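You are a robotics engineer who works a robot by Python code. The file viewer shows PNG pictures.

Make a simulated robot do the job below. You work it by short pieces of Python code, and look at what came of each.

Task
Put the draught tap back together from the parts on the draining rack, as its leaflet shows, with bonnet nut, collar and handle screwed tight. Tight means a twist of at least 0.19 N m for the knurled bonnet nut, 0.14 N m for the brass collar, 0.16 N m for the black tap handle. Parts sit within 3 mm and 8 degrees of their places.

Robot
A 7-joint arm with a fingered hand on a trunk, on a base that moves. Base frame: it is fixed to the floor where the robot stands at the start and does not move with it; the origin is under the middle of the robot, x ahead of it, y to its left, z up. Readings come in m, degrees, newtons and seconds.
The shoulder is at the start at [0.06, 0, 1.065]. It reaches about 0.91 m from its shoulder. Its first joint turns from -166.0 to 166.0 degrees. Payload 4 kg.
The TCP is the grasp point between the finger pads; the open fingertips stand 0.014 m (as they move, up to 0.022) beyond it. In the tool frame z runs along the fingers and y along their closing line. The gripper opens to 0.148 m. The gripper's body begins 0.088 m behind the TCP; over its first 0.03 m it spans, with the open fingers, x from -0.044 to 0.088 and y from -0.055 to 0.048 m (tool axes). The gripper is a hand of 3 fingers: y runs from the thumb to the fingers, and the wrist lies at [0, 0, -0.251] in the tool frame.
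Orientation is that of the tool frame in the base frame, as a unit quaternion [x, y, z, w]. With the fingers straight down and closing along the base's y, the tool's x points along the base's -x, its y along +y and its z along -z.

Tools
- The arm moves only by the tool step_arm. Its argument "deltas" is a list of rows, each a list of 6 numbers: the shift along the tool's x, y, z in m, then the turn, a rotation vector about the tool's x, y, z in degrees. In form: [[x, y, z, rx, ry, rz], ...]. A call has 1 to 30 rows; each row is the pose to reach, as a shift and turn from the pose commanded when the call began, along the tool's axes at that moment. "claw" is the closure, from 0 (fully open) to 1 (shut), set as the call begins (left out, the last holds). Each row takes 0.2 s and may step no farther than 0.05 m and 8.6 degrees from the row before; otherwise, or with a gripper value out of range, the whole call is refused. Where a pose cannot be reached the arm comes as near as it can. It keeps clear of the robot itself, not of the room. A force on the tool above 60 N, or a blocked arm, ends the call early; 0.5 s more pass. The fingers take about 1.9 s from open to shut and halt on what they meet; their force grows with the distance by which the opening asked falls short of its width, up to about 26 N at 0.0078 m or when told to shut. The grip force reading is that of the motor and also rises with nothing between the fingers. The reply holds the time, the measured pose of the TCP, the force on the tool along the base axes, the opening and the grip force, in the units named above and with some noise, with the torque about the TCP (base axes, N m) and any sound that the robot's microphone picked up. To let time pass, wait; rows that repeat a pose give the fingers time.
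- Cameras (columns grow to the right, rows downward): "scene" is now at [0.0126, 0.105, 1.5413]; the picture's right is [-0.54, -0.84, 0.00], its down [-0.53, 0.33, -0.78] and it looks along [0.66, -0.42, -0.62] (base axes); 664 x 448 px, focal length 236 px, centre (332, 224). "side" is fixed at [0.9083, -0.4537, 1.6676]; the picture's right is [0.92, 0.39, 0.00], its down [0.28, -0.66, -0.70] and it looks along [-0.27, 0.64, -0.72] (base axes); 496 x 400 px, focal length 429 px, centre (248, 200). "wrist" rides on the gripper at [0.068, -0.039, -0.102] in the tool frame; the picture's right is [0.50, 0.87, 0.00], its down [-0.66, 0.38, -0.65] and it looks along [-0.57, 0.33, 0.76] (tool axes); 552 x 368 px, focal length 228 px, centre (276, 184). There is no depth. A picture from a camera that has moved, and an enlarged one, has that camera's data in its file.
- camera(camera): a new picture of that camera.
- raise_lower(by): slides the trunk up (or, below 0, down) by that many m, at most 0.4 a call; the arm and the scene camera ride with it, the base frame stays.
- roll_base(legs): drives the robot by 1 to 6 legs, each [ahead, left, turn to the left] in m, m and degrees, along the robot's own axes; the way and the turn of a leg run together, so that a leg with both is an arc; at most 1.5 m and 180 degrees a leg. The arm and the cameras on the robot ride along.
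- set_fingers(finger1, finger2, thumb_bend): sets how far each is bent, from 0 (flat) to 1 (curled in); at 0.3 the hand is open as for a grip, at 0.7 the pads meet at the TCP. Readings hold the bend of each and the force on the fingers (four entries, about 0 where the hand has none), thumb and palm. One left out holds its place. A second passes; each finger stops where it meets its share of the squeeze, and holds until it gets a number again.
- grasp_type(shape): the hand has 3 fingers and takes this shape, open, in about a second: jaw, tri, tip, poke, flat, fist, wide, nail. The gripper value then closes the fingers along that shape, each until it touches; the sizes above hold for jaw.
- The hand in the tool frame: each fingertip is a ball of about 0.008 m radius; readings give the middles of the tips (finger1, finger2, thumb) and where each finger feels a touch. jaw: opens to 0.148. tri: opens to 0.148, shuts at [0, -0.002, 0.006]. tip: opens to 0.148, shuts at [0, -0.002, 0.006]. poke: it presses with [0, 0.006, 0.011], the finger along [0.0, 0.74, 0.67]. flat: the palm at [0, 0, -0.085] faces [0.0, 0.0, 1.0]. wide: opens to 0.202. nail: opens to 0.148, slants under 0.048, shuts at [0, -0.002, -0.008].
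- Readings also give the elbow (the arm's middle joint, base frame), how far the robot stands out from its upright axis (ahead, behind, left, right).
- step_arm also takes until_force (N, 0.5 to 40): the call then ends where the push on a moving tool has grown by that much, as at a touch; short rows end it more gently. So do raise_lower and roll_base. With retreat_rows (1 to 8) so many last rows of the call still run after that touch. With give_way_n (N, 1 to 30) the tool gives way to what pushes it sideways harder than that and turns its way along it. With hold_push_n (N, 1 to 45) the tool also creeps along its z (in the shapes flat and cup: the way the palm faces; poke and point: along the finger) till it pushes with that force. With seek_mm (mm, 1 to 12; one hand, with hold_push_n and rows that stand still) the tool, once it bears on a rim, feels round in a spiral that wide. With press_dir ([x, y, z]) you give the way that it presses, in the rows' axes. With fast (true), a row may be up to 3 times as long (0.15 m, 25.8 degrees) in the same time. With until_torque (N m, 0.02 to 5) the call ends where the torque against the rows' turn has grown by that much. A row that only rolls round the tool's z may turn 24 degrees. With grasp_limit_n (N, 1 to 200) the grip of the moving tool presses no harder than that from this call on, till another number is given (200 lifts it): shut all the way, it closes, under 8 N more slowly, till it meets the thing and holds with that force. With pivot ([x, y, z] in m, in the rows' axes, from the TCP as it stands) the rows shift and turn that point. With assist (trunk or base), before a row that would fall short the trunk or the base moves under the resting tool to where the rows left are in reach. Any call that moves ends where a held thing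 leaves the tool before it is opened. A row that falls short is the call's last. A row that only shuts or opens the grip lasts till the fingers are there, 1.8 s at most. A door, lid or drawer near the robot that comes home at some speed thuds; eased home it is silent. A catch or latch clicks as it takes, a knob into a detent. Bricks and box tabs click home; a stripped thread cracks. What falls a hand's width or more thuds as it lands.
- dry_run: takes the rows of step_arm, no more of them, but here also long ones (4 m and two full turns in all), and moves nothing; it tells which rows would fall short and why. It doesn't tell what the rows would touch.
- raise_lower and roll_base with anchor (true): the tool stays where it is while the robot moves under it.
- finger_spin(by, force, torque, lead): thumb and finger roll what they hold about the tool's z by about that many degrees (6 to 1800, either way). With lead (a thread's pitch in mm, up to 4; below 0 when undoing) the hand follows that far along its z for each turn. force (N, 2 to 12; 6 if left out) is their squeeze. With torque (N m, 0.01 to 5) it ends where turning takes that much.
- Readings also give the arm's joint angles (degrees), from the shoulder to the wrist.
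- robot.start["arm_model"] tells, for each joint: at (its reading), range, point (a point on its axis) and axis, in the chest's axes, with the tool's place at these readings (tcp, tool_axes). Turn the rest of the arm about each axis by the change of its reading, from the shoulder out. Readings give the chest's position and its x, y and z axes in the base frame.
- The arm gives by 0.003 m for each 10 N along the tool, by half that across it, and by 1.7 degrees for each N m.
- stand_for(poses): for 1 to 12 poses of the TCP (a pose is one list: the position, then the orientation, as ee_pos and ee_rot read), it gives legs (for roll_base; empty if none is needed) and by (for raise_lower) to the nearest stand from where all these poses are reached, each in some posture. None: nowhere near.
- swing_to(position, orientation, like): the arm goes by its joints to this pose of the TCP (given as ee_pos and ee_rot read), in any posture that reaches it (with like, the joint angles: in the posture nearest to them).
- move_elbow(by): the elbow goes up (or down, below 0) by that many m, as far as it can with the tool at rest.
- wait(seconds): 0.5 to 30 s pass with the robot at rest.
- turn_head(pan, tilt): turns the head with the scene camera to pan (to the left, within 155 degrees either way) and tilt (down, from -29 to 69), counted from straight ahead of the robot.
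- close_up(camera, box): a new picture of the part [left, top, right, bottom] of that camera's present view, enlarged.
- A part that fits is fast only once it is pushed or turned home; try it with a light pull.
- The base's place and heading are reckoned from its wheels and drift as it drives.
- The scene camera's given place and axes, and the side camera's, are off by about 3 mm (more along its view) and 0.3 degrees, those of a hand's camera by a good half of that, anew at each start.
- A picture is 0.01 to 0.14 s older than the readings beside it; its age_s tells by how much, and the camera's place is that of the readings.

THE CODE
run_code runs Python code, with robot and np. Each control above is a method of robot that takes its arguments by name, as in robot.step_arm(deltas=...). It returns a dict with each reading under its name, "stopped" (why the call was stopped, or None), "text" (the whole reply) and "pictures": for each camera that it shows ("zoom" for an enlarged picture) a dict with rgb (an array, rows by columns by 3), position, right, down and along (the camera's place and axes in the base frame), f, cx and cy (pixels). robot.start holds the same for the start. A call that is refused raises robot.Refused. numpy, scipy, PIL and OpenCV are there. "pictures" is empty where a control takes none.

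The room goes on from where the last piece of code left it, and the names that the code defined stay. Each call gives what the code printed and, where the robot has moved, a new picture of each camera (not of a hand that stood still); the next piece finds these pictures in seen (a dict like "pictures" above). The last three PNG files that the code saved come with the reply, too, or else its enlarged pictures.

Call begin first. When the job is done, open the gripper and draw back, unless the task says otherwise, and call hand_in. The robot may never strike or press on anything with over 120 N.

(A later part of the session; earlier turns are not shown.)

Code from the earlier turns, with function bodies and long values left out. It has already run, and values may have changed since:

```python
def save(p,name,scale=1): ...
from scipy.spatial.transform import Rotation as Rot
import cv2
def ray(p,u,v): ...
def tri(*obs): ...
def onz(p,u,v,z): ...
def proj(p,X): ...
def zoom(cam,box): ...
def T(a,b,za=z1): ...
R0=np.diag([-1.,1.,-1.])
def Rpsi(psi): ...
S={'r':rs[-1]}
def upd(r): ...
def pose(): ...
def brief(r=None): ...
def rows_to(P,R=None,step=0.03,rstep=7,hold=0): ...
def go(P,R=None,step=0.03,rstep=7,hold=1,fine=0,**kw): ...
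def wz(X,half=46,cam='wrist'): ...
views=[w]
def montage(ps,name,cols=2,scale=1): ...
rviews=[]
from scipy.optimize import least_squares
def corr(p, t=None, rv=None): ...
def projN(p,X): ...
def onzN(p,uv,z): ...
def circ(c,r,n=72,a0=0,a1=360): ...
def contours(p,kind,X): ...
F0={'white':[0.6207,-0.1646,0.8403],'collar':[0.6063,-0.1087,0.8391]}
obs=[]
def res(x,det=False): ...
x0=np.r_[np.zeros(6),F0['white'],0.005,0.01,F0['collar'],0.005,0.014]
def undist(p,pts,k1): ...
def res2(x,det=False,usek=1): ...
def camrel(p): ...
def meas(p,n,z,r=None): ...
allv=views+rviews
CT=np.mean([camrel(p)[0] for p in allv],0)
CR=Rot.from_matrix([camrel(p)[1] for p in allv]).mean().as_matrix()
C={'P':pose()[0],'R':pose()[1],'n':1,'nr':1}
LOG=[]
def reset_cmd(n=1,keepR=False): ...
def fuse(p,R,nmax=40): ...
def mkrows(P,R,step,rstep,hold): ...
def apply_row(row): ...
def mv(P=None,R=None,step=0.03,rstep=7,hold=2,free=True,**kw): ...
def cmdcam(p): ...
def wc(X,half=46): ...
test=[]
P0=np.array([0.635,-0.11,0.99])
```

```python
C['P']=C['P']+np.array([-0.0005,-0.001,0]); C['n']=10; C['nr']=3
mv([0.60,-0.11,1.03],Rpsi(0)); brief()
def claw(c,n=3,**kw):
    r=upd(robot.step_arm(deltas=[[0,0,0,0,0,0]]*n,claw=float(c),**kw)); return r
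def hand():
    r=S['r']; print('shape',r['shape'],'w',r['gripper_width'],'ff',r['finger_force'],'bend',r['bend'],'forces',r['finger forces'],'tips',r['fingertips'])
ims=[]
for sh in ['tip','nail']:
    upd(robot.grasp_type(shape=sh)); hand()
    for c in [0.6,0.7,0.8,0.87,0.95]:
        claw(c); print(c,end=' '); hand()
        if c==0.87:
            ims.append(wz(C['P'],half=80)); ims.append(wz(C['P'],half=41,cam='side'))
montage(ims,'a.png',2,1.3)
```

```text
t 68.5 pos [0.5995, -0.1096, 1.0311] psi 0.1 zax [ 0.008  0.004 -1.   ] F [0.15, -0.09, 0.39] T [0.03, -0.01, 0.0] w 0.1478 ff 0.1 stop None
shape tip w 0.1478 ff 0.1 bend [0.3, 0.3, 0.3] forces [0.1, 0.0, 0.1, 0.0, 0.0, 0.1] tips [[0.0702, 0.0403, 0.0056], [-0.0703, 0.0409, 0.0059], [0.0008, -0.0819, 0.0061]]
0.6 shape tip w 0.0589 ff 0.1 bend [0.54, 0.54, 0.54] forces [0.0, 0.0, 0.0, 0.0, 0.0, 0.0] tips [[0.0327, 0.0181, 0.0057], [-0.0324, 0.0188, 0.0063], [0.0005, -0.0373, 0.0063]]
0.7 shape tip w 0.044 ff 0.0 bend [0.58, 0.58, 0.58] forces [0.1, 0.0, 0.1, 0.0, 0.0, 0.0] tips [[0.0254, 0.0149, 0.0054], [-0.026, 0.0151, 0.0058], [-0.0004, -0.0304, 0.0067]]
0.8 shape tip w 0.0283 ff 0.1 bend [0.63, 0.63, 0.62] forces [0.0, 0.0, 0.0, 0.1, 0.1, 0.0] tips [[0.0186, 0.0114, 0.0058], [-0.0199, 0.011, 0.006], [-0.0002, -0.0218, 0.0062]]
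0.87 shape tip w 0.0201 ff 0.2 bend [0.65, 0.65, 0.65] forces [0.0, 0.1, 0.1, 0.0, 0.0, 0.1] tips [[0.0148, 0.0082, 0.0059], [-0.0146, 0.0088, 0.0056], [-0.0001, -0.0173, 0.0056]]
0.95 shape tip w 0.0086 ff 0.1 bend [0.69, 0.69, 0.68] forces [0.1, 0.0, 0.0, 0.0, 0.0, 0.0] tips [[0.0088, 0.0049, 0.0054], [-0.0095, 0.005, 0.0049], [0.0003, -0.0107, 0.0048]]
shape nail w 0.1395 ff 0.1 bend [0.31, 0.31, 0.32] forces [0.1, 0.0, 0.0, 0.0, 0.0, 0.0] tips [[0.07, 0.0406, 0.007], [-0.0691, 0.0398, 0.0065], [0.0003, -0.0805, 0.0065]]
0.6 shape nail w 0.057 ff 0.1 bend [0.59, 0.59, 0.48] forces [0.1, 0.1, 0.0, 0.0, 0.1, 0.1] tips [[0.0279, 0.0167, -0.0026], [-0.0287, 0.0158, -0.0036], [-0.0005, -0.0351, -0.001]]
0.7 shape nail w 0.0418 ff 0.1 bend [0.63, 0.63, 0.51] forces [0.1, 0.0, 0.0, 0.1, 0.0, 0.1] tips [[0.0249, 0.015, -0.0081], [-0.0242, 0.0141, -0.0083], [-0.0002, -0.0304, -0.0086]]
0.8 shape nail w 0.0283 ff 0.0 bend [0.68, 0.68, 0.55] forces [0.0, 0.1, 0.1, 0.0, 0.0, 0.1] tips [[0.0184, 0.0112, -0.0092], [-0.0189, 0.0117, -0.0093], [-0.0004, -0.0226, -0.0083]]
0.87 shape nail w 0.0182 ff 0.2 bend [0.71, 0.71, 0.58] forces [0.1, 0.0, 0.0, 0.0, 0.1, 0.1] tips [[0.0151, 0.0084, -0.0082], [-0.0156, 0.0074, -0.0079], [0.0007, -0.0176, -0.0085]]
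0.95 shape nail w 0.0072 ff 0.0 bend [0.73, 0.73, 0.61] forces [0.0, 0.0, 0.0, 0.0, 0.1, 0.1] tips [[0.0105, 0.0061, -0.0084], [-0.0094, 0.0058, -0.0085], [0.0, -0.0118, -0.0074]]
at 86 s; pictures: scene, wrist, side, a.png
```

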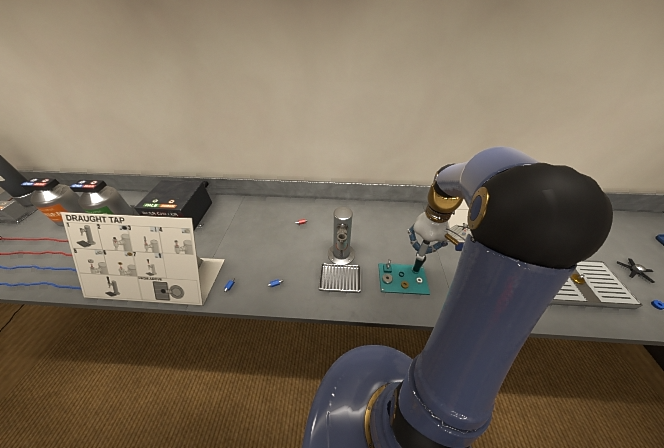

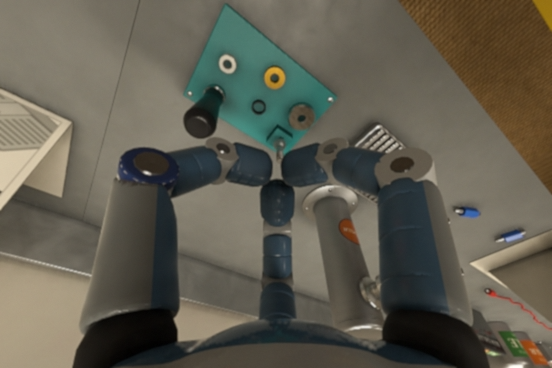

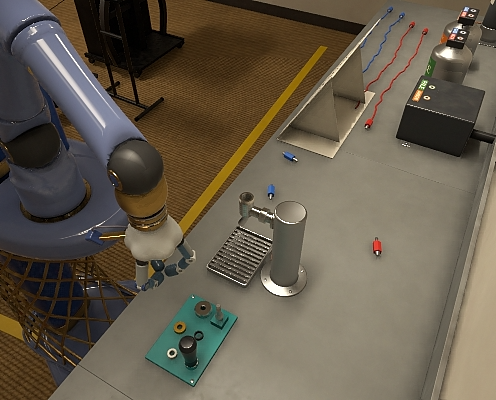

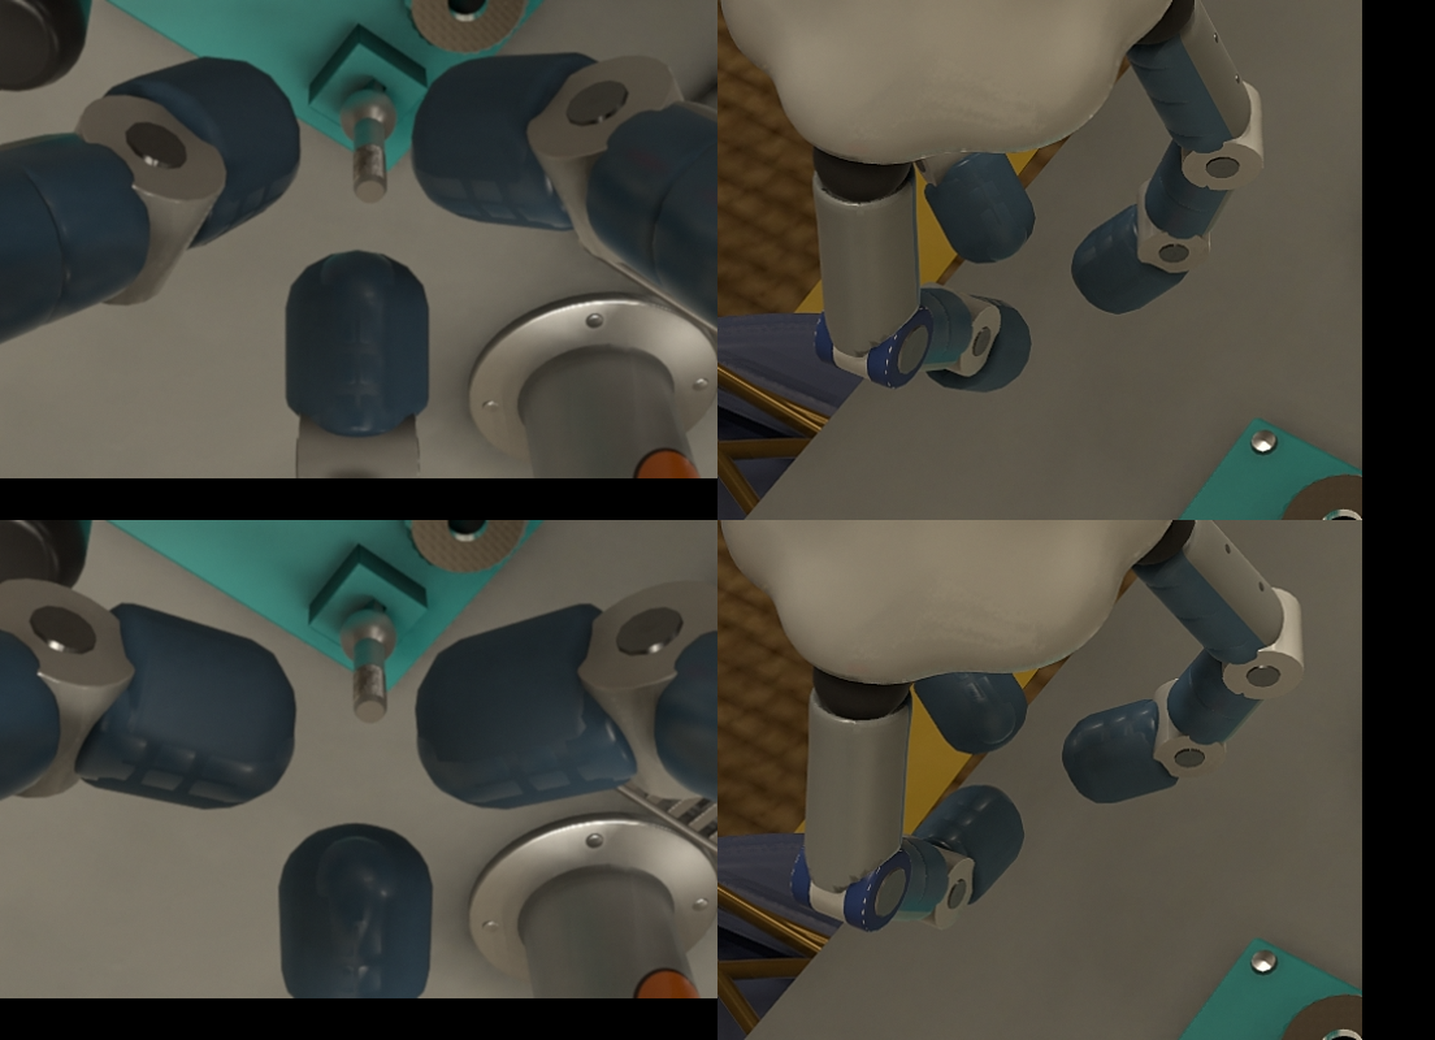

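```python
from PIL import ImageDraw
def rect(p,c,half=0.02,N=400,grid=True):
    # top view: picture up = +x, left = +y
    s=(np.arange(N)+0.5)/N*2*half-half
    X=np.zeros((N,N,3)); X[...,0]=c[0]-s[:,None]; X[...,1]=c[1]-s[None,:]; X[...,2]=c[2]
    uv=projN(p,X.reshape(-1,3)).reshape(N,N,2).astype(np.float32)-0.5
    im=cv2.remap(p['rgb'],uv[...,0],uv[...,1],cv2.INTER_CUBIC)
    if grid:
        cv2.drawMarker(im,(N//2,N//2),(255,0,0),cv2.MARKER_CROSS,14,1)
    return im
def edgefit(p,c,r,w=0.001,angs=None,sign=0,fixr=False,iters=2,gamma=0.7,show=False):
    c=np.array(c,float); im=cv2.GaussianBlur((p['rgb'].astype(np.float32)/255)**gamma,(0,0),1.0)
    angs=np.arange(0,360,4) if angs is None else np.array(angs)
    a=np.radians(angs); D=np.stack([np.cos(a),np.sin(a),0*a],1)
    for it in range(iters):
        rr=r+np.linspace(-w,w,41)
        X=c[None,None]+D[:,None]*rr[None,:,None]
        uv=projN(p,X.reshape(-1,3)).reshape(len(a),-1,2).astype(np.float32)-0.5
        v=cv2.remap(im,uv[...,0],uv[...,1],cv2.INTER_LINEAR,borderMode=cv2.BORDER_REPLICATE)
        g=np.gradient(v,axis=1)
        g=np.linalg.norm(g,axis=2) if sign==0 else sign*g.sum(2)
        k=g[:,1:-1].argmax(1)+1
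        pts=X[np.arange(len(a)),k]
        if fixr:
            s=least_squares(lambda x:(np.linalg.norm(pts[:,:2]-x[:2],axis=1)-r)*1000,c[:2],loss='cauchy',f_scale=0.08,x_scale=0.001); c[:2]=s.x
        else:
            s=least_squares(lambda x:(np.linalg.norm(pts[:,:2]-x[:2],axis=1)-x[2])*1000,np.r_[c[:2],r],loss='cauchy',f_scale=0.08,x_scale=0.001); c[:2]=s.x[:2]; r=s.x[2]
        w=max(w*0.5,0.0004)
    return c,r,float(np.mean(np.abs(s.fun)<0.12))
def draw(p,circles=(),lines=(),scale=2):
    im=cv2.resize(p['rgb'],None,fx=scale,fy=scale,interpolation=cv2.INTER_CUBIC)
    for c,r,col in circles:
        for u,v in projN(p,circ(c,r,60))*scale:
            cv2.circle(im,(int(u),int(v)),1,col,-1)
    for a,b,col in lines:
        q=projN(p,np.array([a,b]))*scale; cv2.line(im,tuple(q[0].astype(int).tolist()),tuple(q[1].astype(int).tolist()),col,1)
    return im
montage([rect(p,[0.662,0.117,1.039]) for p in views],'a.png',3,1)
```

```text
at 86 s; pictures: a.png
```

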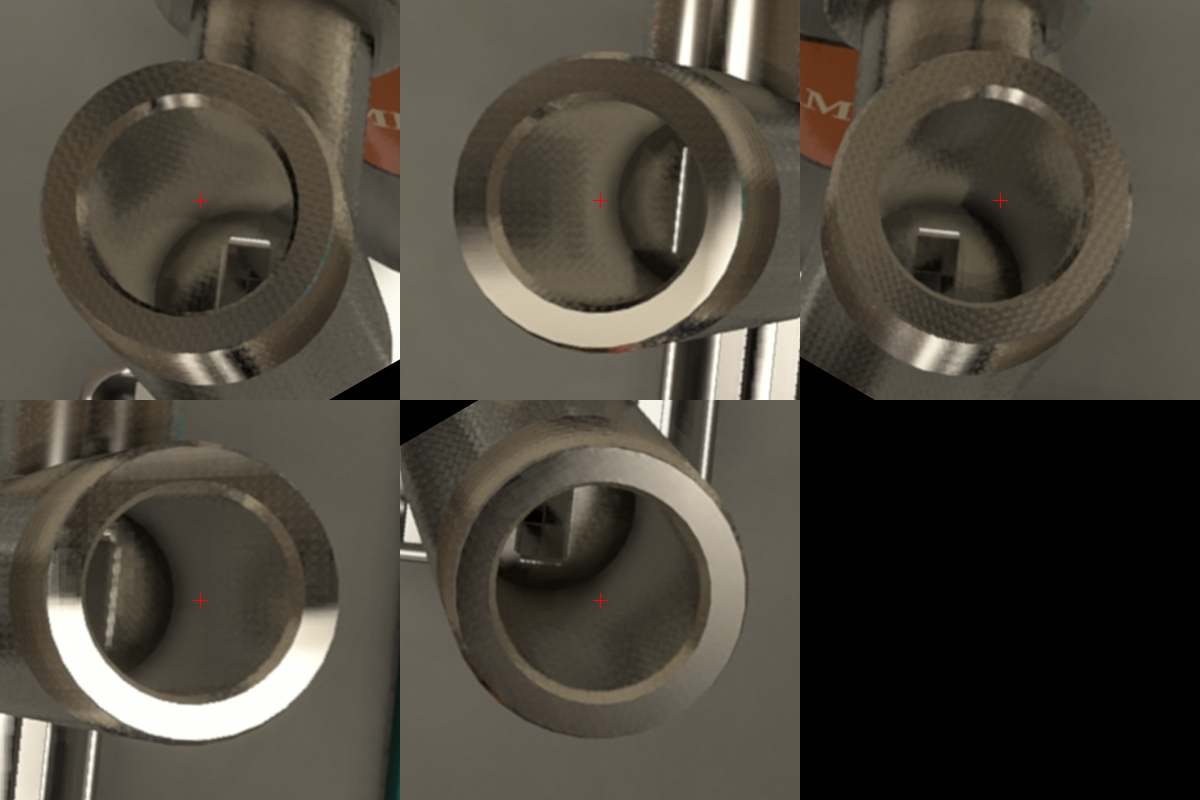

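```python
upd(robot.grasp_type(shape='tip'))
BK=np.array([0.647,-0.112,0.838]); LV=np.array([0.676,-0.061,0.855])
mv([0.56,-0.10,1.0],Rpsi(-30)); 
mv([0.56,-0.10,0.95],Rpsi(-30)); brief()
o1={n:wc(X) for n,X in [('bk',BK),('lv',LV+[0,0,0.012]),('wh',F0['white']),('co',F0['collar']),('nut',[0.632,-0.0515,0.842]),('hd',[0.665,-0.1636,0.845])]}
montage(list(o1.values()),'a.png',2,1.3)
```

```text
t 89.4 pos [0.5587, -0.099, 0.9508] psi -29.9 zax [ 0.002 -0.001 -1.   ] F [0.34, 0.01, 0.04] T [-0.01, 0.01, 0.0] w 0.1472 ff 0.0 stop None
at 89 s; pictures: scene, wrist, side, a.png
```

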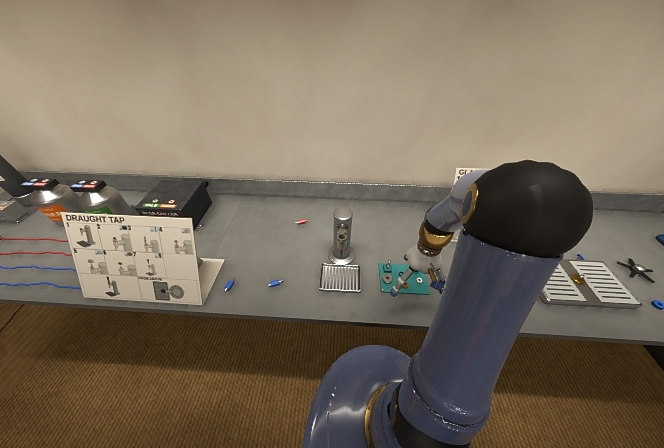

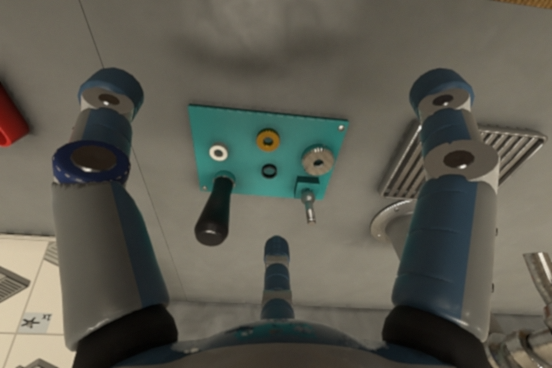

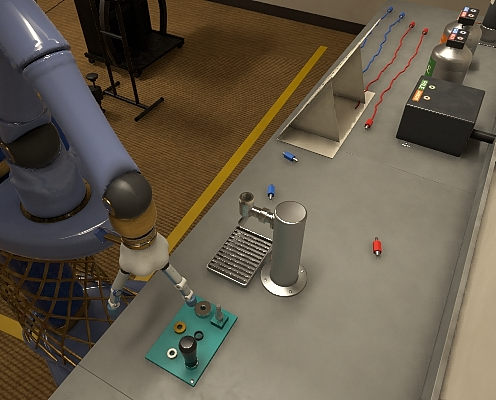

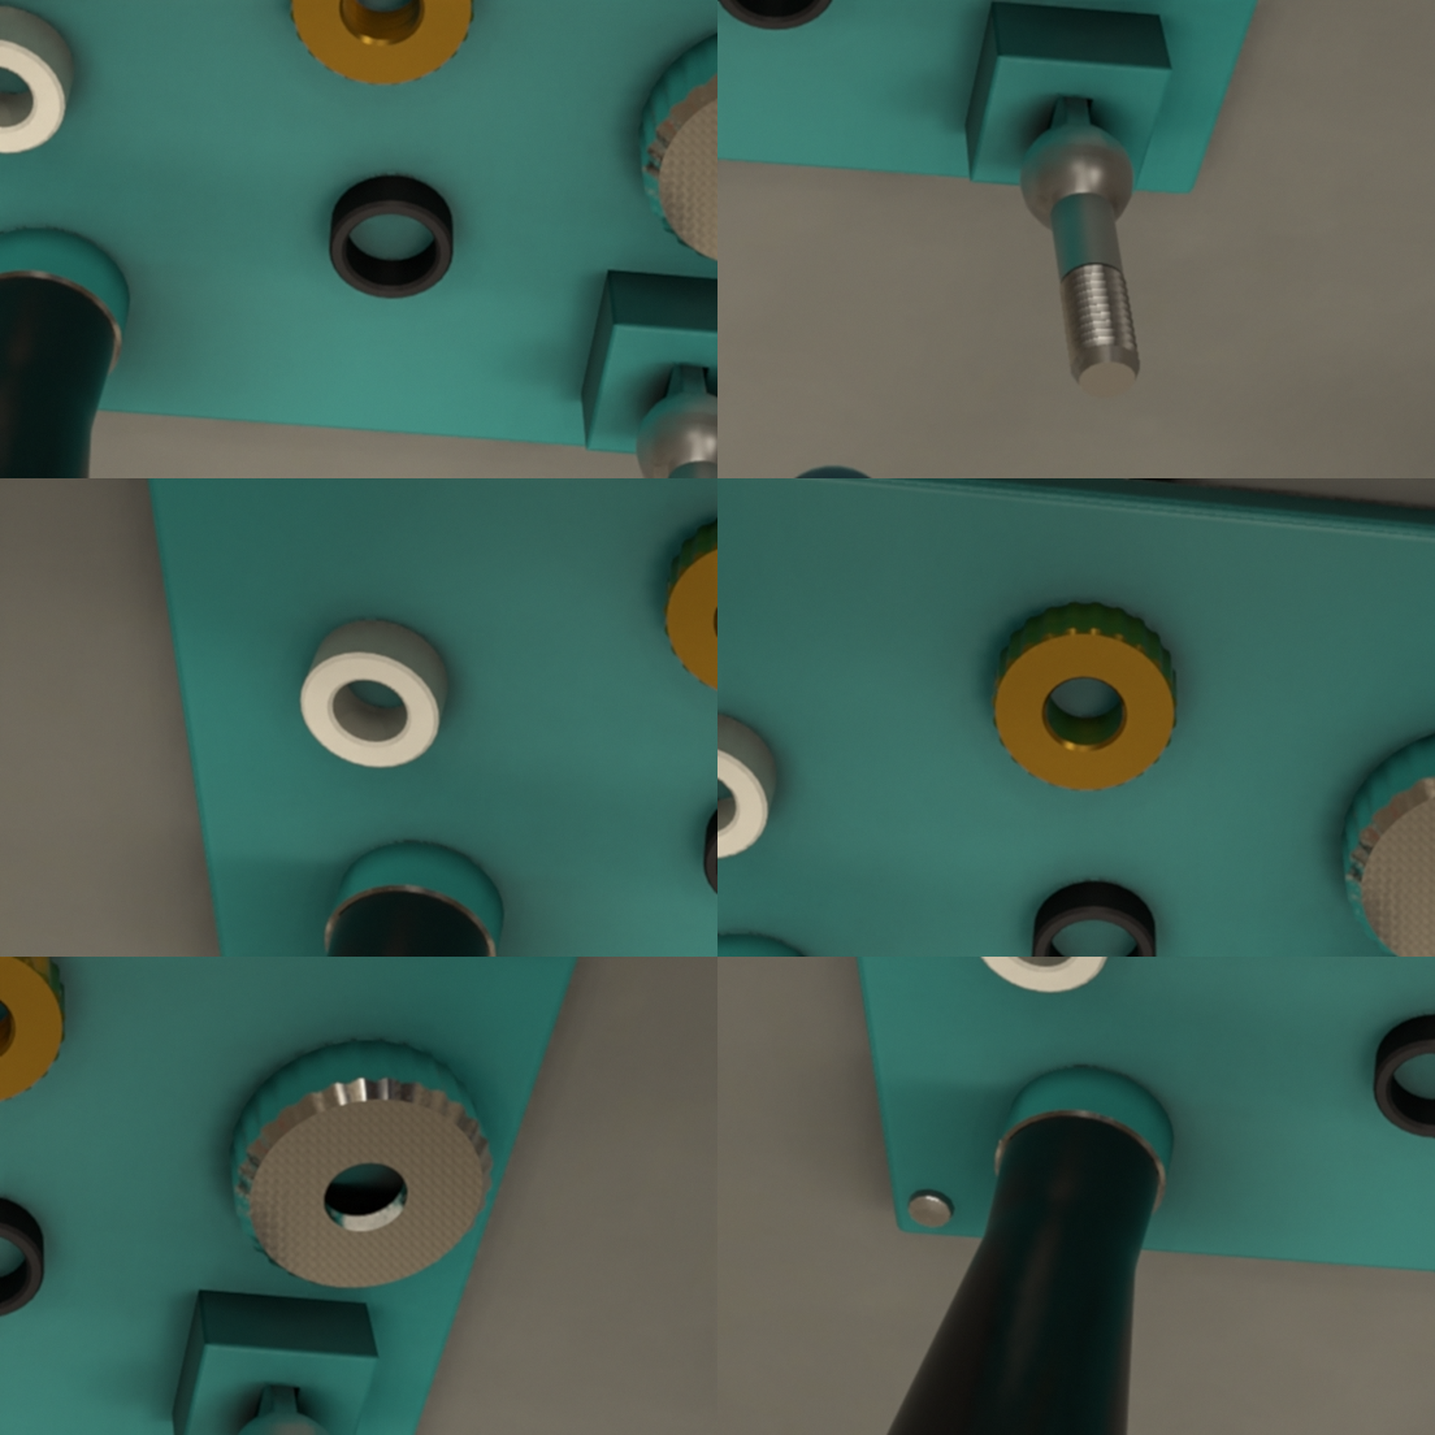

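```python
def px(k,u,v,sc=1.3,cols=2): return (u/sc-(k%cols)*552, v/sc-(k//cols)*368)
def zat(p,uv,xy):
    o,d=ray(p,*uv); t=((np.array(xy[:2])-o[:2])@d[:2])/(d[:2]@d[:2]); X=o+t*d
    return X[2], np.linalg.norm(X[:2]-np.array(xy[:2]))
def near(p,c,r):
    d=p['position'][:2]-np.array(c[:2]); return np.array(c[:2])+r*d/np.linalg.norm(d)
# white & collar tops
for n,key,r in [('white','wh',0.0054),('collar','co',0.0058)]:
    print(n,[edgefit(o1[key],np.r_[F0[n][:2],0.8405],r,w=0.0015)])
# black: triangulate with rviews
for z in [0.836,0.838,0.840]:
    print(z,[edgefit(p,[0.6465,-0.112,z],0.0075,w=0.001)[0][:2]*1000 for p in []])
p=o1['bk']
A=px(0,392,200);B=px(0,392,297);Cc=px(0,392,175)
for z in [0.836,0.838,0.84]:
    a=onz(p,*A,z);b=onz(p,*B,z);c=(a+b)/2;print(z,c,np.linalg.norm(a-b),zat(p,Cc,a), np.linalg.norm(onz(p,*px(0,331,243),z)-onz(p,*px(0,453,243),z)))
p=o1['wh']; a=onz(p,*px(2,368,653),0.8405); print('white',a,zat(p,px(2,376,620),a),np.linalg.norm(onz(p,*px(2,301,705),0.8405)-onz(p,*px(2,440,712),0.8405)))
p=o1['co']; a=onz(p,*px(3,1086,630),0.8405); print('collar',a,zat(p,px(3,1086,603),a),np.linalg.norm(onz(p,*px(3,992,705),0.8405)-onz(p,*px(3,1177,705),0.8405)))
# lever top, nut hole and black ring in the five views
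def rv_px(k,u,v): return (rviews[k],)+px(k,u,v)
print('lever top',tri(rv_px(1,1276,78),rv_px(2,611,828),rv_px(0,246,20),(o1['lv'],)+px(1,1106,379)))
print('nut hole',tri(rv_px(0,167,141),rv_px(2,546,598),rv_px(3,1241,818),rv_px(4,367,1382),(o1['nut'],)+px(4,366,1196)))
print('black',tri(rv_px(0,378,185),rv_px(1,1130,236),rv_px(2,394,757),rv_px(3,1057,772),rv_px(4,306,1205),(o1['bk'],)+px(0,392,250)))
print('handle top',tri(rv_px(0,628,358),rv_px(3,803,838),rv_px(4,193,1020)))
print('screw',tri(rv_px(0,61,210),rv_px(3,1364,735),rv_px(4,467,1419)))
print('corner',tri(rv_px(0,35,217),rv_px(3,1392,724)))
```

```text
white [(array([ 0.6203, -0.1634,  0.8405]), np.float64(0.005192239587261336), 1.0)]
collar [(array([ 0.6061, -0.1086,  0.8405]), np.float64(0.0057899013413893205), 0.7888888888888889)]
0.836 []
0.838 []
0.84 []
0.836 [ 0.6512 -0.1081  0.836 ] 0.019029013691912188 (np.float64(0.8295586835100797), np.float64(0.00014499576581514085)) 0.018809713749749338
0.838 [ 0.6496 -0.1081  0.838 ] 0.018852959651453536 (np.float64(0.8316182777598018), np.float64(0.00014365428323310296)) 0.0186356886447634
0.84 [ 0.6481 -0.108   0.84  ] 0.01867690561099488 (np.float64(0.8336778720095239), np.float64(0.00014231280065106508)) 0.018461663539777438
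white [ 0.6108 -0.1622  0.8405] (np.float64(0.832034126201716), np.float64(0.0005119743438241004)) 0.019446941971068155
collar [ 0.5934 -0.1081  0.8405] (np.float64(0.8329343074095595), np.float64(0.0001987908837420327)) 0.025075546929222845
lever top (array([ 0.6757, -0.0604,  0.8938]), [0.001033260141082543, 0.0017564626375362962, 0.00043918646119549205, 0.001033807883833054])
nut hole (array([ 0.6328, -0.0507,  0.8411]), [0.0005370248787932446, 0.001225097469867018, 0.0007042277057312704, 0.0008289566898916483, 0.0012786938311093448])
black (array([ 0.651 , -0.1076,  0.8363]), [0.0005093800045784539, 0.001129900403398316, 0.001442579678907313, 0.000667828530238428, 0.0002820350077416457, 0.0005696517626536857])
handle top (array([ 0.6652, -0.1638,  0.9176]), [0.0005066523579435688, 0.001204927504045124, 0.0013432094439033394])
screw (array([ 0.5956, -0.0285,  0.8281]), [0.0005790461114583139, 0.0006787012726453078, 0.0007534818609029135])
corner (array([ 0.5892, -0.022 ,  0.827 ]), [0.0006696761560263081, 0.0006696761560263758])
at 89 s; pictures: none, as the robot has not moved
```

```python
def toolcam(p):
    q=dict(p); q['position']=CT.copy(); q['right'],q['down'],q['along']=CR[:,0],CR[:,1],CR[:,2]; return q
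def fing(p,u,v,off=0.009):
    o,d=ray(toolcam(p),u,v); n=np.array([0.5,-0.866,0]); t=(off-o@n)/(d@n); X=o+t*d
    return X@np.array([0.866,0.5,0]),X[2]
print('tip dist joint',fing(ims[0],597/1.3,103/1.3))
print('nail dist joint',fing(ims[2],650/1.3,(627-520)/1.3))
full=dict(f=227.7,cx=276,cy=184)
print('nail .95 joints',fing(full,332,148),fing(full,402,165,0.011))
print('open',fing(full,444,100),fing(full,459,159,0.011))
print('tip end',fing(ims[0],414/1.3,130/1.3,0),fing(ims[2],417/1.3,(715-520)/1.3,0))
claw(0.8); hand()
mv([0.58,-0.107,0.97],Rpsi(-35))
mv([0.651,-0.1076,0.97],Rpsi(-35))
mv([0.651,-0.1076,0.90],Rpsi(-35)); brief()
w=wc([0.651,-0.1076,0.836]); montage([rect(w,[0.651,-0.1076,0.8364],0.015)],'a.png',1,1.5)
```

```text
tip dist joint (np.float64(0.03376271948600122), np.float64(-0.010740784734809078))
nail dist joint (np.float64(0.038314666336564177), np.float64(-0.015387631388844136))
nail .95 joints (np.float64(0.03341047503413785), np.float64(-0.01591096024874218)) (np.float64(0.052078867141114794), np.float64(-0.04375646137796572))
open (np.float64(0.07708728282728526), np.float64(-0.017602865838795778)) (np.float64(0.06484328178239425), np.float64(-0.049684287291067435))
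tip end (np.float64(0.009380006628344314), np.float64(0.016350990714826485)) (np.float64(0.009037551909863668), np.float64(0.0015217042721174107))
shape tip w 0.0304 ff 0.0 bend [0.62, 0.62, 0.62] forces [0.1, 0.1, 0.1, 0.0, 0.0, 0.0] tips [[0.0182, 0.0111, 0.0062], [-0.0187, 0.0111, 0.0061], [-0.0007, -0.0233, 0.0054]]
t 95.5 pos [0.6517, -0.1093, 0.8985] psi -35.4 zax [-0.002  0.001 -1.   ] F [0.33, 0.12, -0.55] T [-0.02, 0.02, 0.01] w 0.0304 ff 0.0 stop None
at 95 s; pictures: scene, wrist, side, a.png
```

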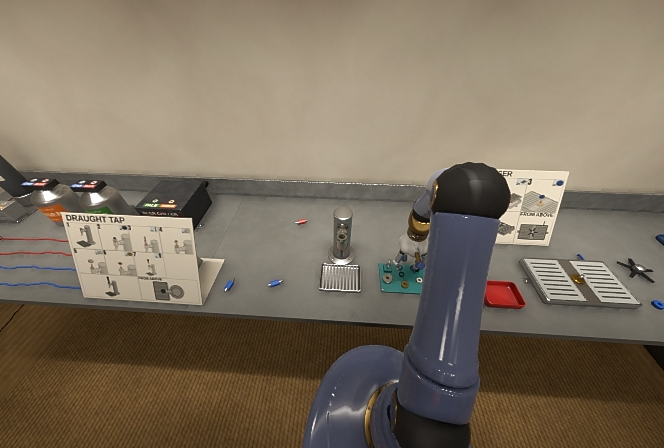

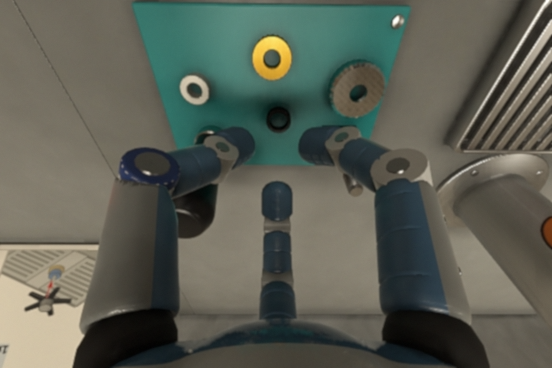

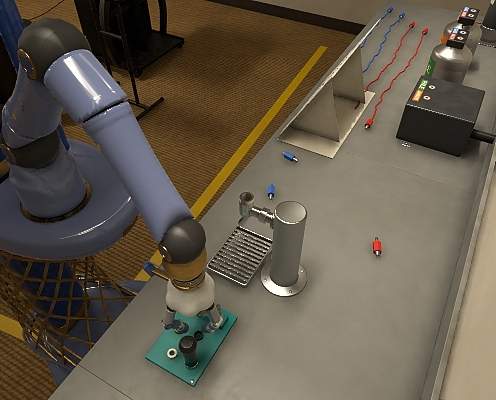

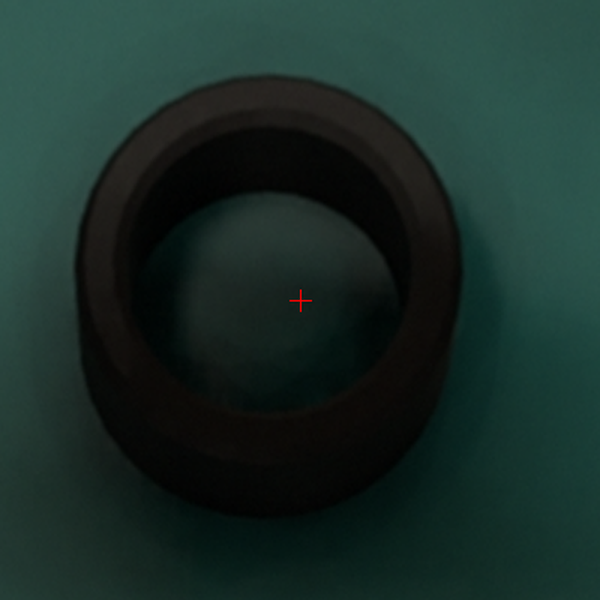

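```python
print(np.array(LOG)[:,3:].round(2))
mv([0.6525,-0.1062,0.88],Rpsi(-35),step=0.01,until_force=3); brief()
mv([0.6525,-0.1062,0.858],Rpsi(-35),step=0.01,until_force=3); brief()
w=wc([0.6525,-0.1062,0.836],60); 
def ringfit(w,c,r=0.0095,ww=0.002):
    d=np.array(c[:2])-w['position'][:2]; a0=np.degrees(np.arctan2(d[1],d[0]))
    return edgefit(w,c,r,w=ww,angs=a0+np.arange(-85,86,3),sign=1,iters=3)
print(ringfit(w,[0.6525,-0.1062,0.8364]))
montage([rect(w,[0.6525,-0.1062,0.8364],0.015),w],'a.png',2,1.3)
```

```text
[[-0.5   0.4   1.1   0.23 -0.46  0.11]
 [-0.9  -0.5   1.8  -0.01 -0.47 -0.02]
 [-1.3   1.    0.8  -0.03 -0.11  0.09]
 [-3.4   1.2   0.1   0.14  0.07  0.2 ]
 [ 0.6   1.8   0.8   0.07  0.22  0.2 ]
 [ 0.7  -1.7  -1.5   0.03  0.11 -0.38]]
t 96.8 pos [0.6522, -0.1072, 0.8782] psi -35.4 zax [ 0.  0. -1.] F [-0.16, -0.57, -0.08] T [-0.01, -0.01, 0.04] w 0.0304 ff 0.1 stop None
t 98.2 pos [0.6526, -0.1064, 0.8573] psi -35.4 zax [ 0.  0. -1.] F [-0.03, 0.19, 0.2] T [-0.04, 0.01, 0.02] w 0.0304 ff 0.0 stop None
(array([ 0.6522, -0.1068,  0.8364]), np.float64(0.009632661210098018), 0.9824561403508771)
at 98 s; pictures: scene, wrist, side, a.png
```

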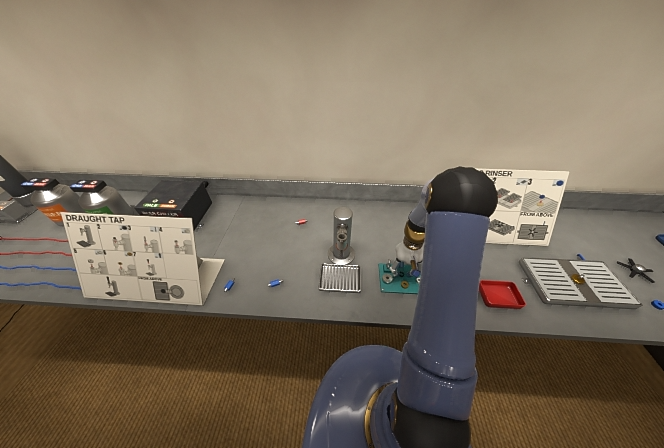

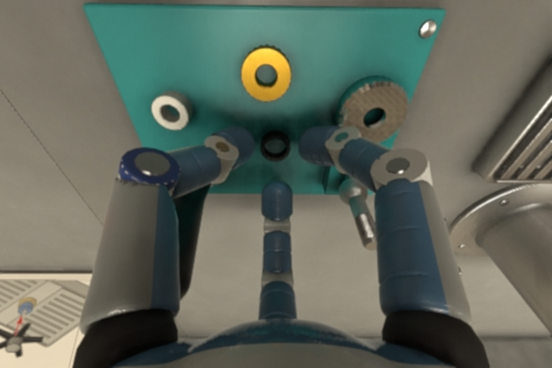

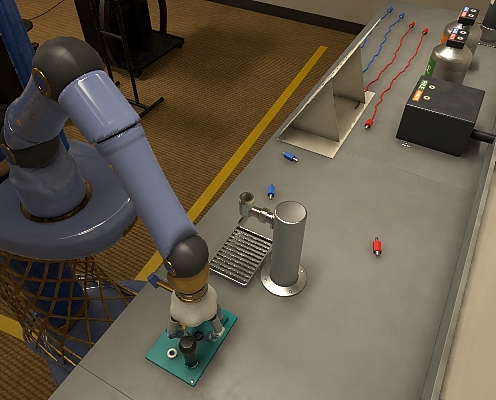

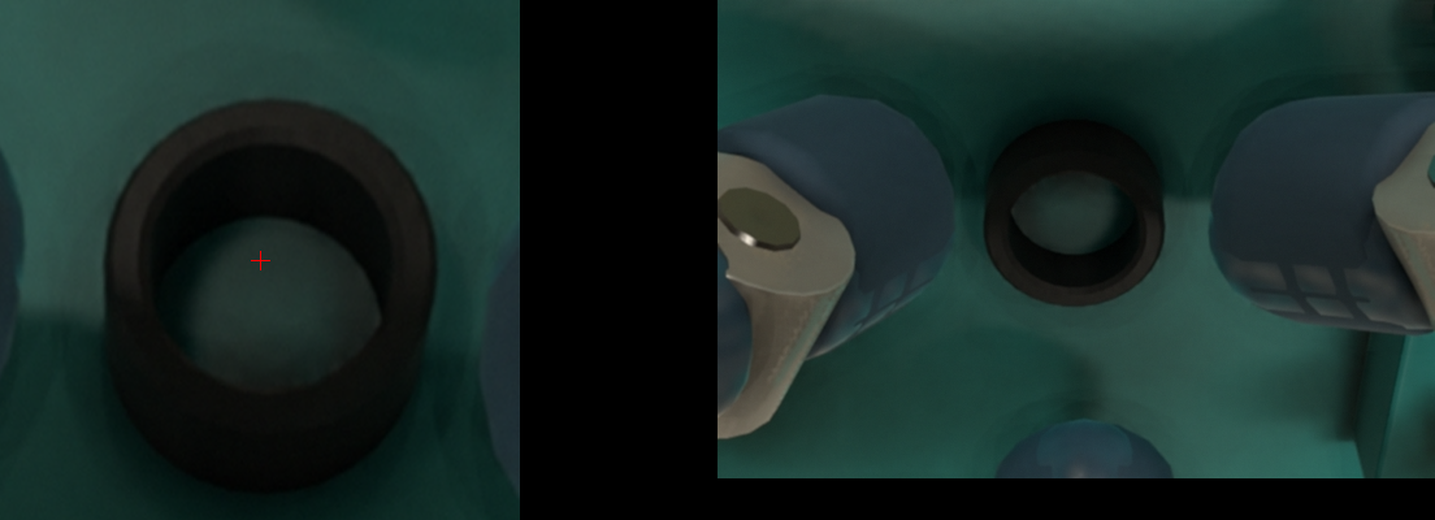

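```python
def F(): 
    r=S['r']; return np.array(r.get('mean force',r['contact_force']))
def creep(zmin,dz=0.0007,fmax=1.5,hold=3,verbose=True):
    while C['P'][2]>zmin+1e-6:
        mv(C['P']-[0,0,min(dz,C['P'][2]-zmin)],hold=hold,free=False)
        f=F()
        if verbose: print('z %.4f'%C['P'][2],S['r']['ee_pos'],f,S['r']['finger forces'],S['r']['gripper_width'])
        if f[2]>fmax or np.linalg.norm(f[:2])>fmax*1.5 or S['r']['stopped']: return True
    return False
mv([0.6522,-0.1068,0.85],step=0.004); brief()
print(creep(0.838))
w=wc([0.6522,-0.1068,0.836],60); print(ringfit(w,[0.6522,-0.1068,0.8364])); print(S['r']['text'])
save(w,'a.png',1.5)
```

```text
t 99.1 pos [0.6534, -0.1081, 0.8507] psi -35.4 zax [ 0.  0. -1.] F [0.54, 0.25, 0.38] T [0.0, -0.01, 0.01] w 0.0304 ff 0.1 stop None
z 0.8493 [0.6533, -0.1081, 0.8507] [ 0.18  0.03 -0.29] [0.0, 0.1, 0.0, 0.0, 0.0, 0.1] 0.0304
z 0.8486 [0.654, -0.1085, 0.8491] [ 0.07 -0.04  0.13] [0.0, 0.0, 0.0, 0.1, 0.1, 0.0] 0.0304
z 0.8479 [0.6526, -0.1071, 0.8485] [-0.26  0.06 -0.08] [0.0, 0.0, 0.0, 0.1, 0.1, 0.0] 0.0304
z 0.8472 [0.6527, -0.1075, 0.848] [0.18 0.09 0.25] [0.0, 0.0, 0.0, 0.0, 0.1, 0.0] 0.0304
z 0.8465 [0.6517, -0.1076, 0.8466] [ 0.51  0.15 -0.08] [0.1, 0.0, 0.1, 0.0, 0.0, 0.1] 0.0304
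z 0.8458 [0.6545, -0.1061, 0.8468] [-0.08 -0.47 -0.23] [0.1, 0.0, 0.0, 0.1, 0.0, 0.1] 0.0304
z 0.8451 [0.6528, -0.1073, 0.8449] [-0.05 -0.01 -0.11] [0.0, 0.0, 0.0, 0.0, 0.0, 0.0] 0.0304
z 0.8444 [0.6518, -0.1072, 0.8456] [-0.16  0.21  0.19] [0.0, 0.0, 0.0, 0.1, 0.0, 0.0] 0.0304
z 0.8437 [0.653, -0.1061, 0.8441] [-0.07  0.25 -0.2 ] [0.0, 0.1, 0.1, 0.0, 0.0, 0.0] 0.0304
z 0.8430 [0.6519, -0.1067, 0.8429] [-0.14 -0.24  0.92] [0.0, 0.0, 0.1, 0.0, 0.8, 0.0] 0.0304
z 0.8423 [0.6519, -0.1067, 0.8429] [-0.24  0.13  0.42] [0.0, 0.0, 0.0, 0.1, 0.4, 0.1] 0.0301
z 0.8416 [0.6524, -0.1068, 0.8432] [-0.52  0.    3.89] [0.0, 1.5, 0.0, 0.0, 2.2, 0.0] 0.0279
True
(array([ 0.6503, -0.1067,  0.8364]), np.float64(0.009445736545529354), 1.0)
time_s: 110.2
ee_pos: [0.6524, -0.1068, 0.8432]
ee_rot: [0.303, 0.953, -0.002, -0.001]
contact_force: [-1.9, 0.5, 4.2]
mean force: [-0.52, 0.0, 3.89]
ft_torque: [-0.06, 0.01, -0.01]
gripper_width: 0.0279
finger_force: 0.0
shape: tip
bend: [0.62, 0.62, 0.63]
finger forces: [0.0, 1.5, 0.0, 0.0, 2.2, 0.0]
fingertips: [[0.0182, 0.0111, 0.0062], [-0.0187, 0.0111, 0.0061], [-0.0001, -0.0219, 0.0055]]
touch: [-, [-0.0183, 0.0112, 0.0158], [-0.0011, -0.0248, 0.0149]]
joint angles: [12.8, 41.0, -4.1, 106.0, 4.7, 33.3, -74.6]
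elbow: [0.457, -0.0389, 1.3437]
joints allow a turn about the tool's z of: [290.0, -150.0]
trunk travel left (down, up): [-0.55, 0.04]
robot x, y, heading: [0.1548, 0.0169, -0.2]
stands out: [0.56, 0.302, 0.329, 0.282]
chest position: [0.1562, 0.0193, 1.1143]
chest axes: [[1.0, -0.0028, 0.0003], [0.0028, 1.0, -0.0001], [-0.0003, 0.0001, 1.0]]
head pan, tilt: [-2.0, 45.0]
at 110 s; pictures: scene, wrist, side, a.png
```

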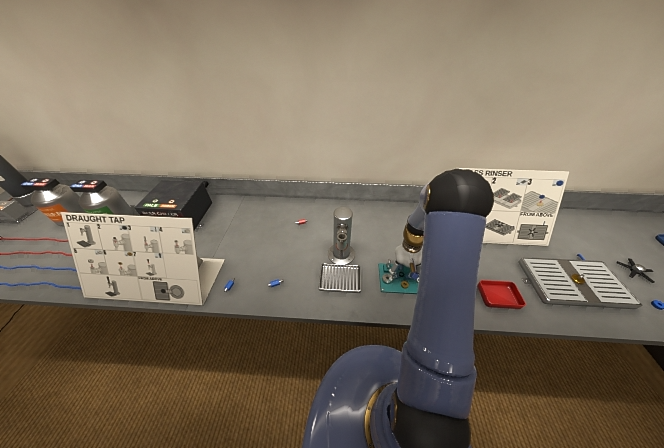

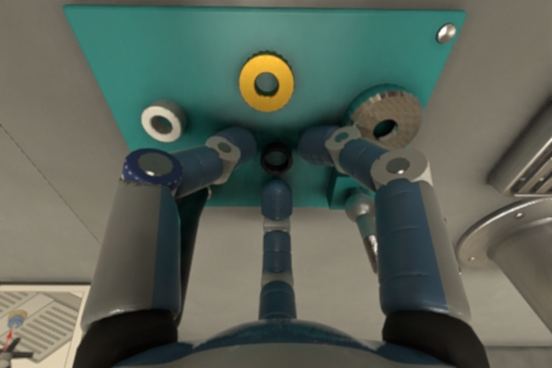

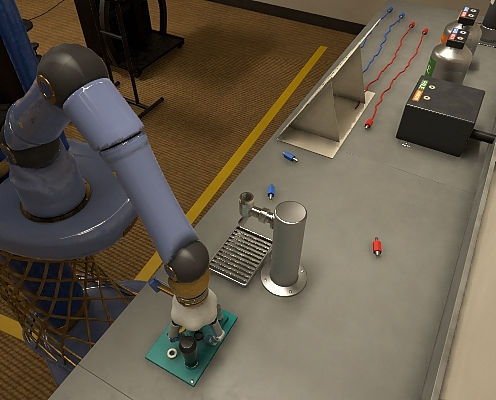

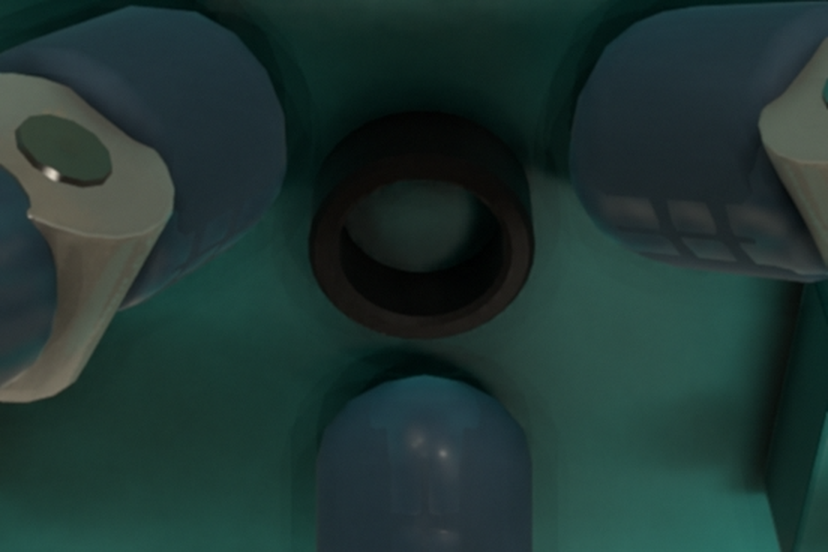

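```python
mv([0.6526,-0.1068,0.8445],hold=3); brief()
claw(1.0,n=8,grasp_limit_n=4); hand(); brief(); print(S['r'].get('touch'))
w1=wc([0.6526,-0.1068,0.835],60)
mv([0.6526,-0.1068,0.86],step=0.004); hand(); brief(); print(S['r'].get('touch'))
w2=wc(C['P']-[0,0,0.01],60)
montage([w1,w2],'a.png',2,1.3)
```

```text
t 111.1 pos [0.6519, -0.1057, 0.8441] psi -35.3 zax [-0.003 -0.001 -1.   ] F [-0.11, -0.08, 0.09] T [0.0, 0.03, -0.01] w 0.03 ff 0.2 stop None
shape tip w 0.0141 ff 4.3 bend [0.66, 0.66, 0.66] forces [4.0, 4.0, 0.0, 0.1, 3.9, 0.0] tips [[0.0132, 0.0078, 0.0059], [-0.0133, 0.0084, 0.0056], [0.0003, -0.0136, 0.0065]]
t 113.7 pos [0.6518, -0.1057, 0.8445] psi -35.3 zax [-0.003 -0.001 -1.   ] F [-0.08, -0.05, 0.9] T [0.04, 0.03, -0.03] w 0.0141 ff 4.3 stop None
[[0.009, 0.0053, 0.0086], [-0.0083, 0.0045, 0.0087], [-0.0004, -0.0086, 0.0079]]
shape tip w 0.014 ff 3.9 bend [0.66, 0.66, 0.66] forces [2.8, 3.4, 0.1, 0.1, 3.5, 0.0] tips [[0.0132, 0.0078, 0.0059], [-0.0133, 0.0084, 0.0056], [0.0003, -0.0136, 0.0065]]
t 115.0 pos [0.6532, -0.1061, 0.86] psi -35.3 zax [-0.003 -0.001 -1.   ] F [0.04, 0.44, 0.2] T [0.02, -0.02, -0.01] w 0.014 ff 3.9 stop None
[[0.0094, 0.0055, 0.0094], [-0.0084, 0.0046, 0.0082], [-0.0007, -0.0095, 0.008]]
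at 115 s; pictures: scene, wrist, side, a.png
```

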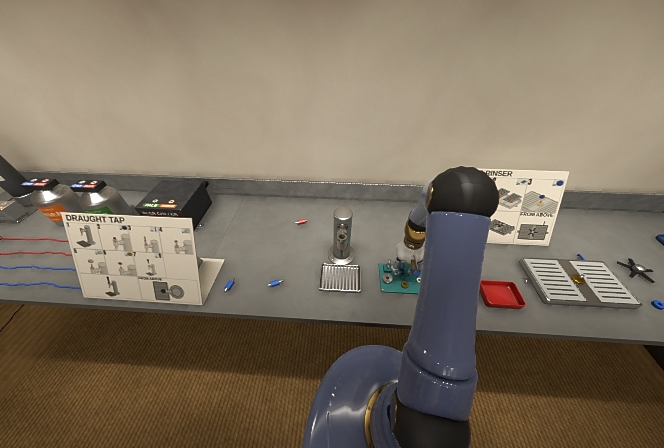

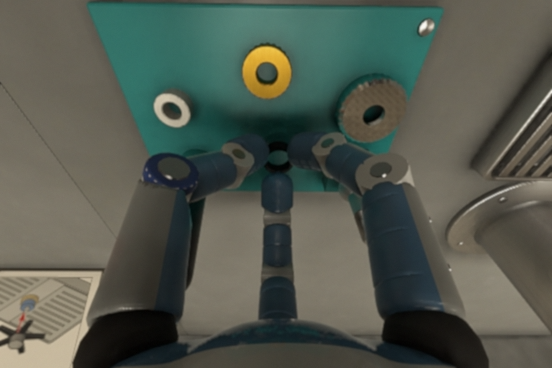

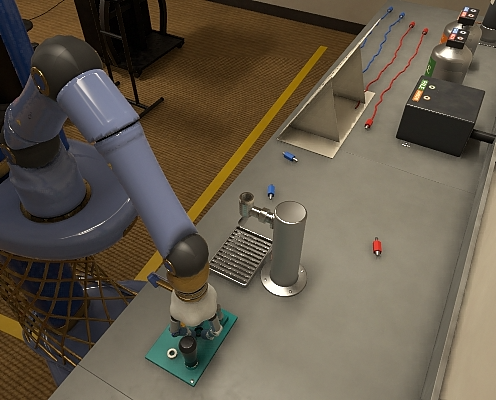

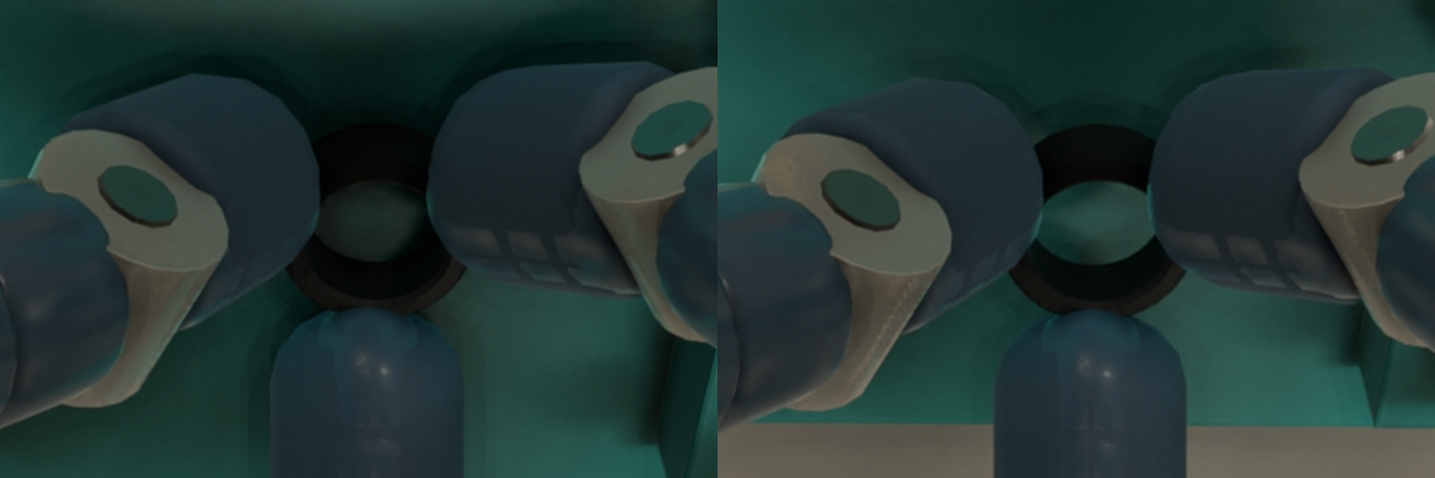

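```python
mv([0.6526,-0.1068,0.95],step=0.015); hand()
def vcam(p):
    # frame: origin at TCP, axes as base at psi=0 (x=-tool x, y=tool y, z=-tool z)
    q=dict(p); M=R0@CR; q['position']=R0@CT; q['right'],q['down'],q['along']=M[:,0],M[:,1],M[:,2]; return q
def wt(ztool=0.01,half=46):
    full=vcam(dict(f=227.7,cx=276,cy=184)); u,v=proj(full,[0,0,-ztool]); hv=half*368/552
    return vcam(zoom('wrist',[u-half,v-hv,u+half,v+hv]))
h=wt(0.012)
A0=30 # direction away from the camera in the virtual frame
def fitheld(h):
    a=edgefit(h,[0,0,-0.0098],0.0096,w=0.0015,angs=A0+np.r_[-70:-25:2,25:70:2],sign=1,fixr=True,iters=3)
    b=edgefit(h,[0,0,-0.0162],0.0096,w=0.0015,angs=A0+180+np.r_[-28:28:2],sign=1,fixr=True,iters=3)
    c=edgefit(h,[0,0,-0.0162],0.007,w=0.0015,angs=A0+np.r_[-50:50:2],sign=-1,fixr=True,iters=3)
    d=edgefit(h,[0,0,-0.0098],0.007,w=0.0015,angs=A0+180+np.r_[-40:40:2],sign=-1,fixr=True,iters=3)
    return a,b,c,d
fh=fitheld(h)
for f in fh: print(f[0]*1000,f[1:])
save({'rgb':draw(h,[(f[0],f[1],col) for f,col in zip(fh,[(255,0,0),(0,255,0),(255,255,0),(0,255,255)])])},'a.png')
```

```text
STOP: stopped in row 5: the held thing left the tool; the commanded pose is now the measured one
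shape tip w 0.002 ff 0.0 bend [0.69, 0.69, 0.7] forces [0.0, 0.0, 0.1, 0.1, 0.0, 0.1] tips [[0.008, 0.0059, 0.0058], [-0.0074, 0.0049, 0.0061], [0.0004, -0.0085, 0.0056]]
[ 1.084  -0.1693 -9.8   ] (0.0096, 0.3695652173913043)
[  1.1877  -3.3968 -16.2   ] (0.0096, 0.2857142857142857)
[  1.0903   0.3997 -16.2   ] (0.007, 0.38)
[-0.7589  0.0561 -9.8   ] (0.007, 0.475)
at 116 s; pictures: scene, wrist, side, a.png
```

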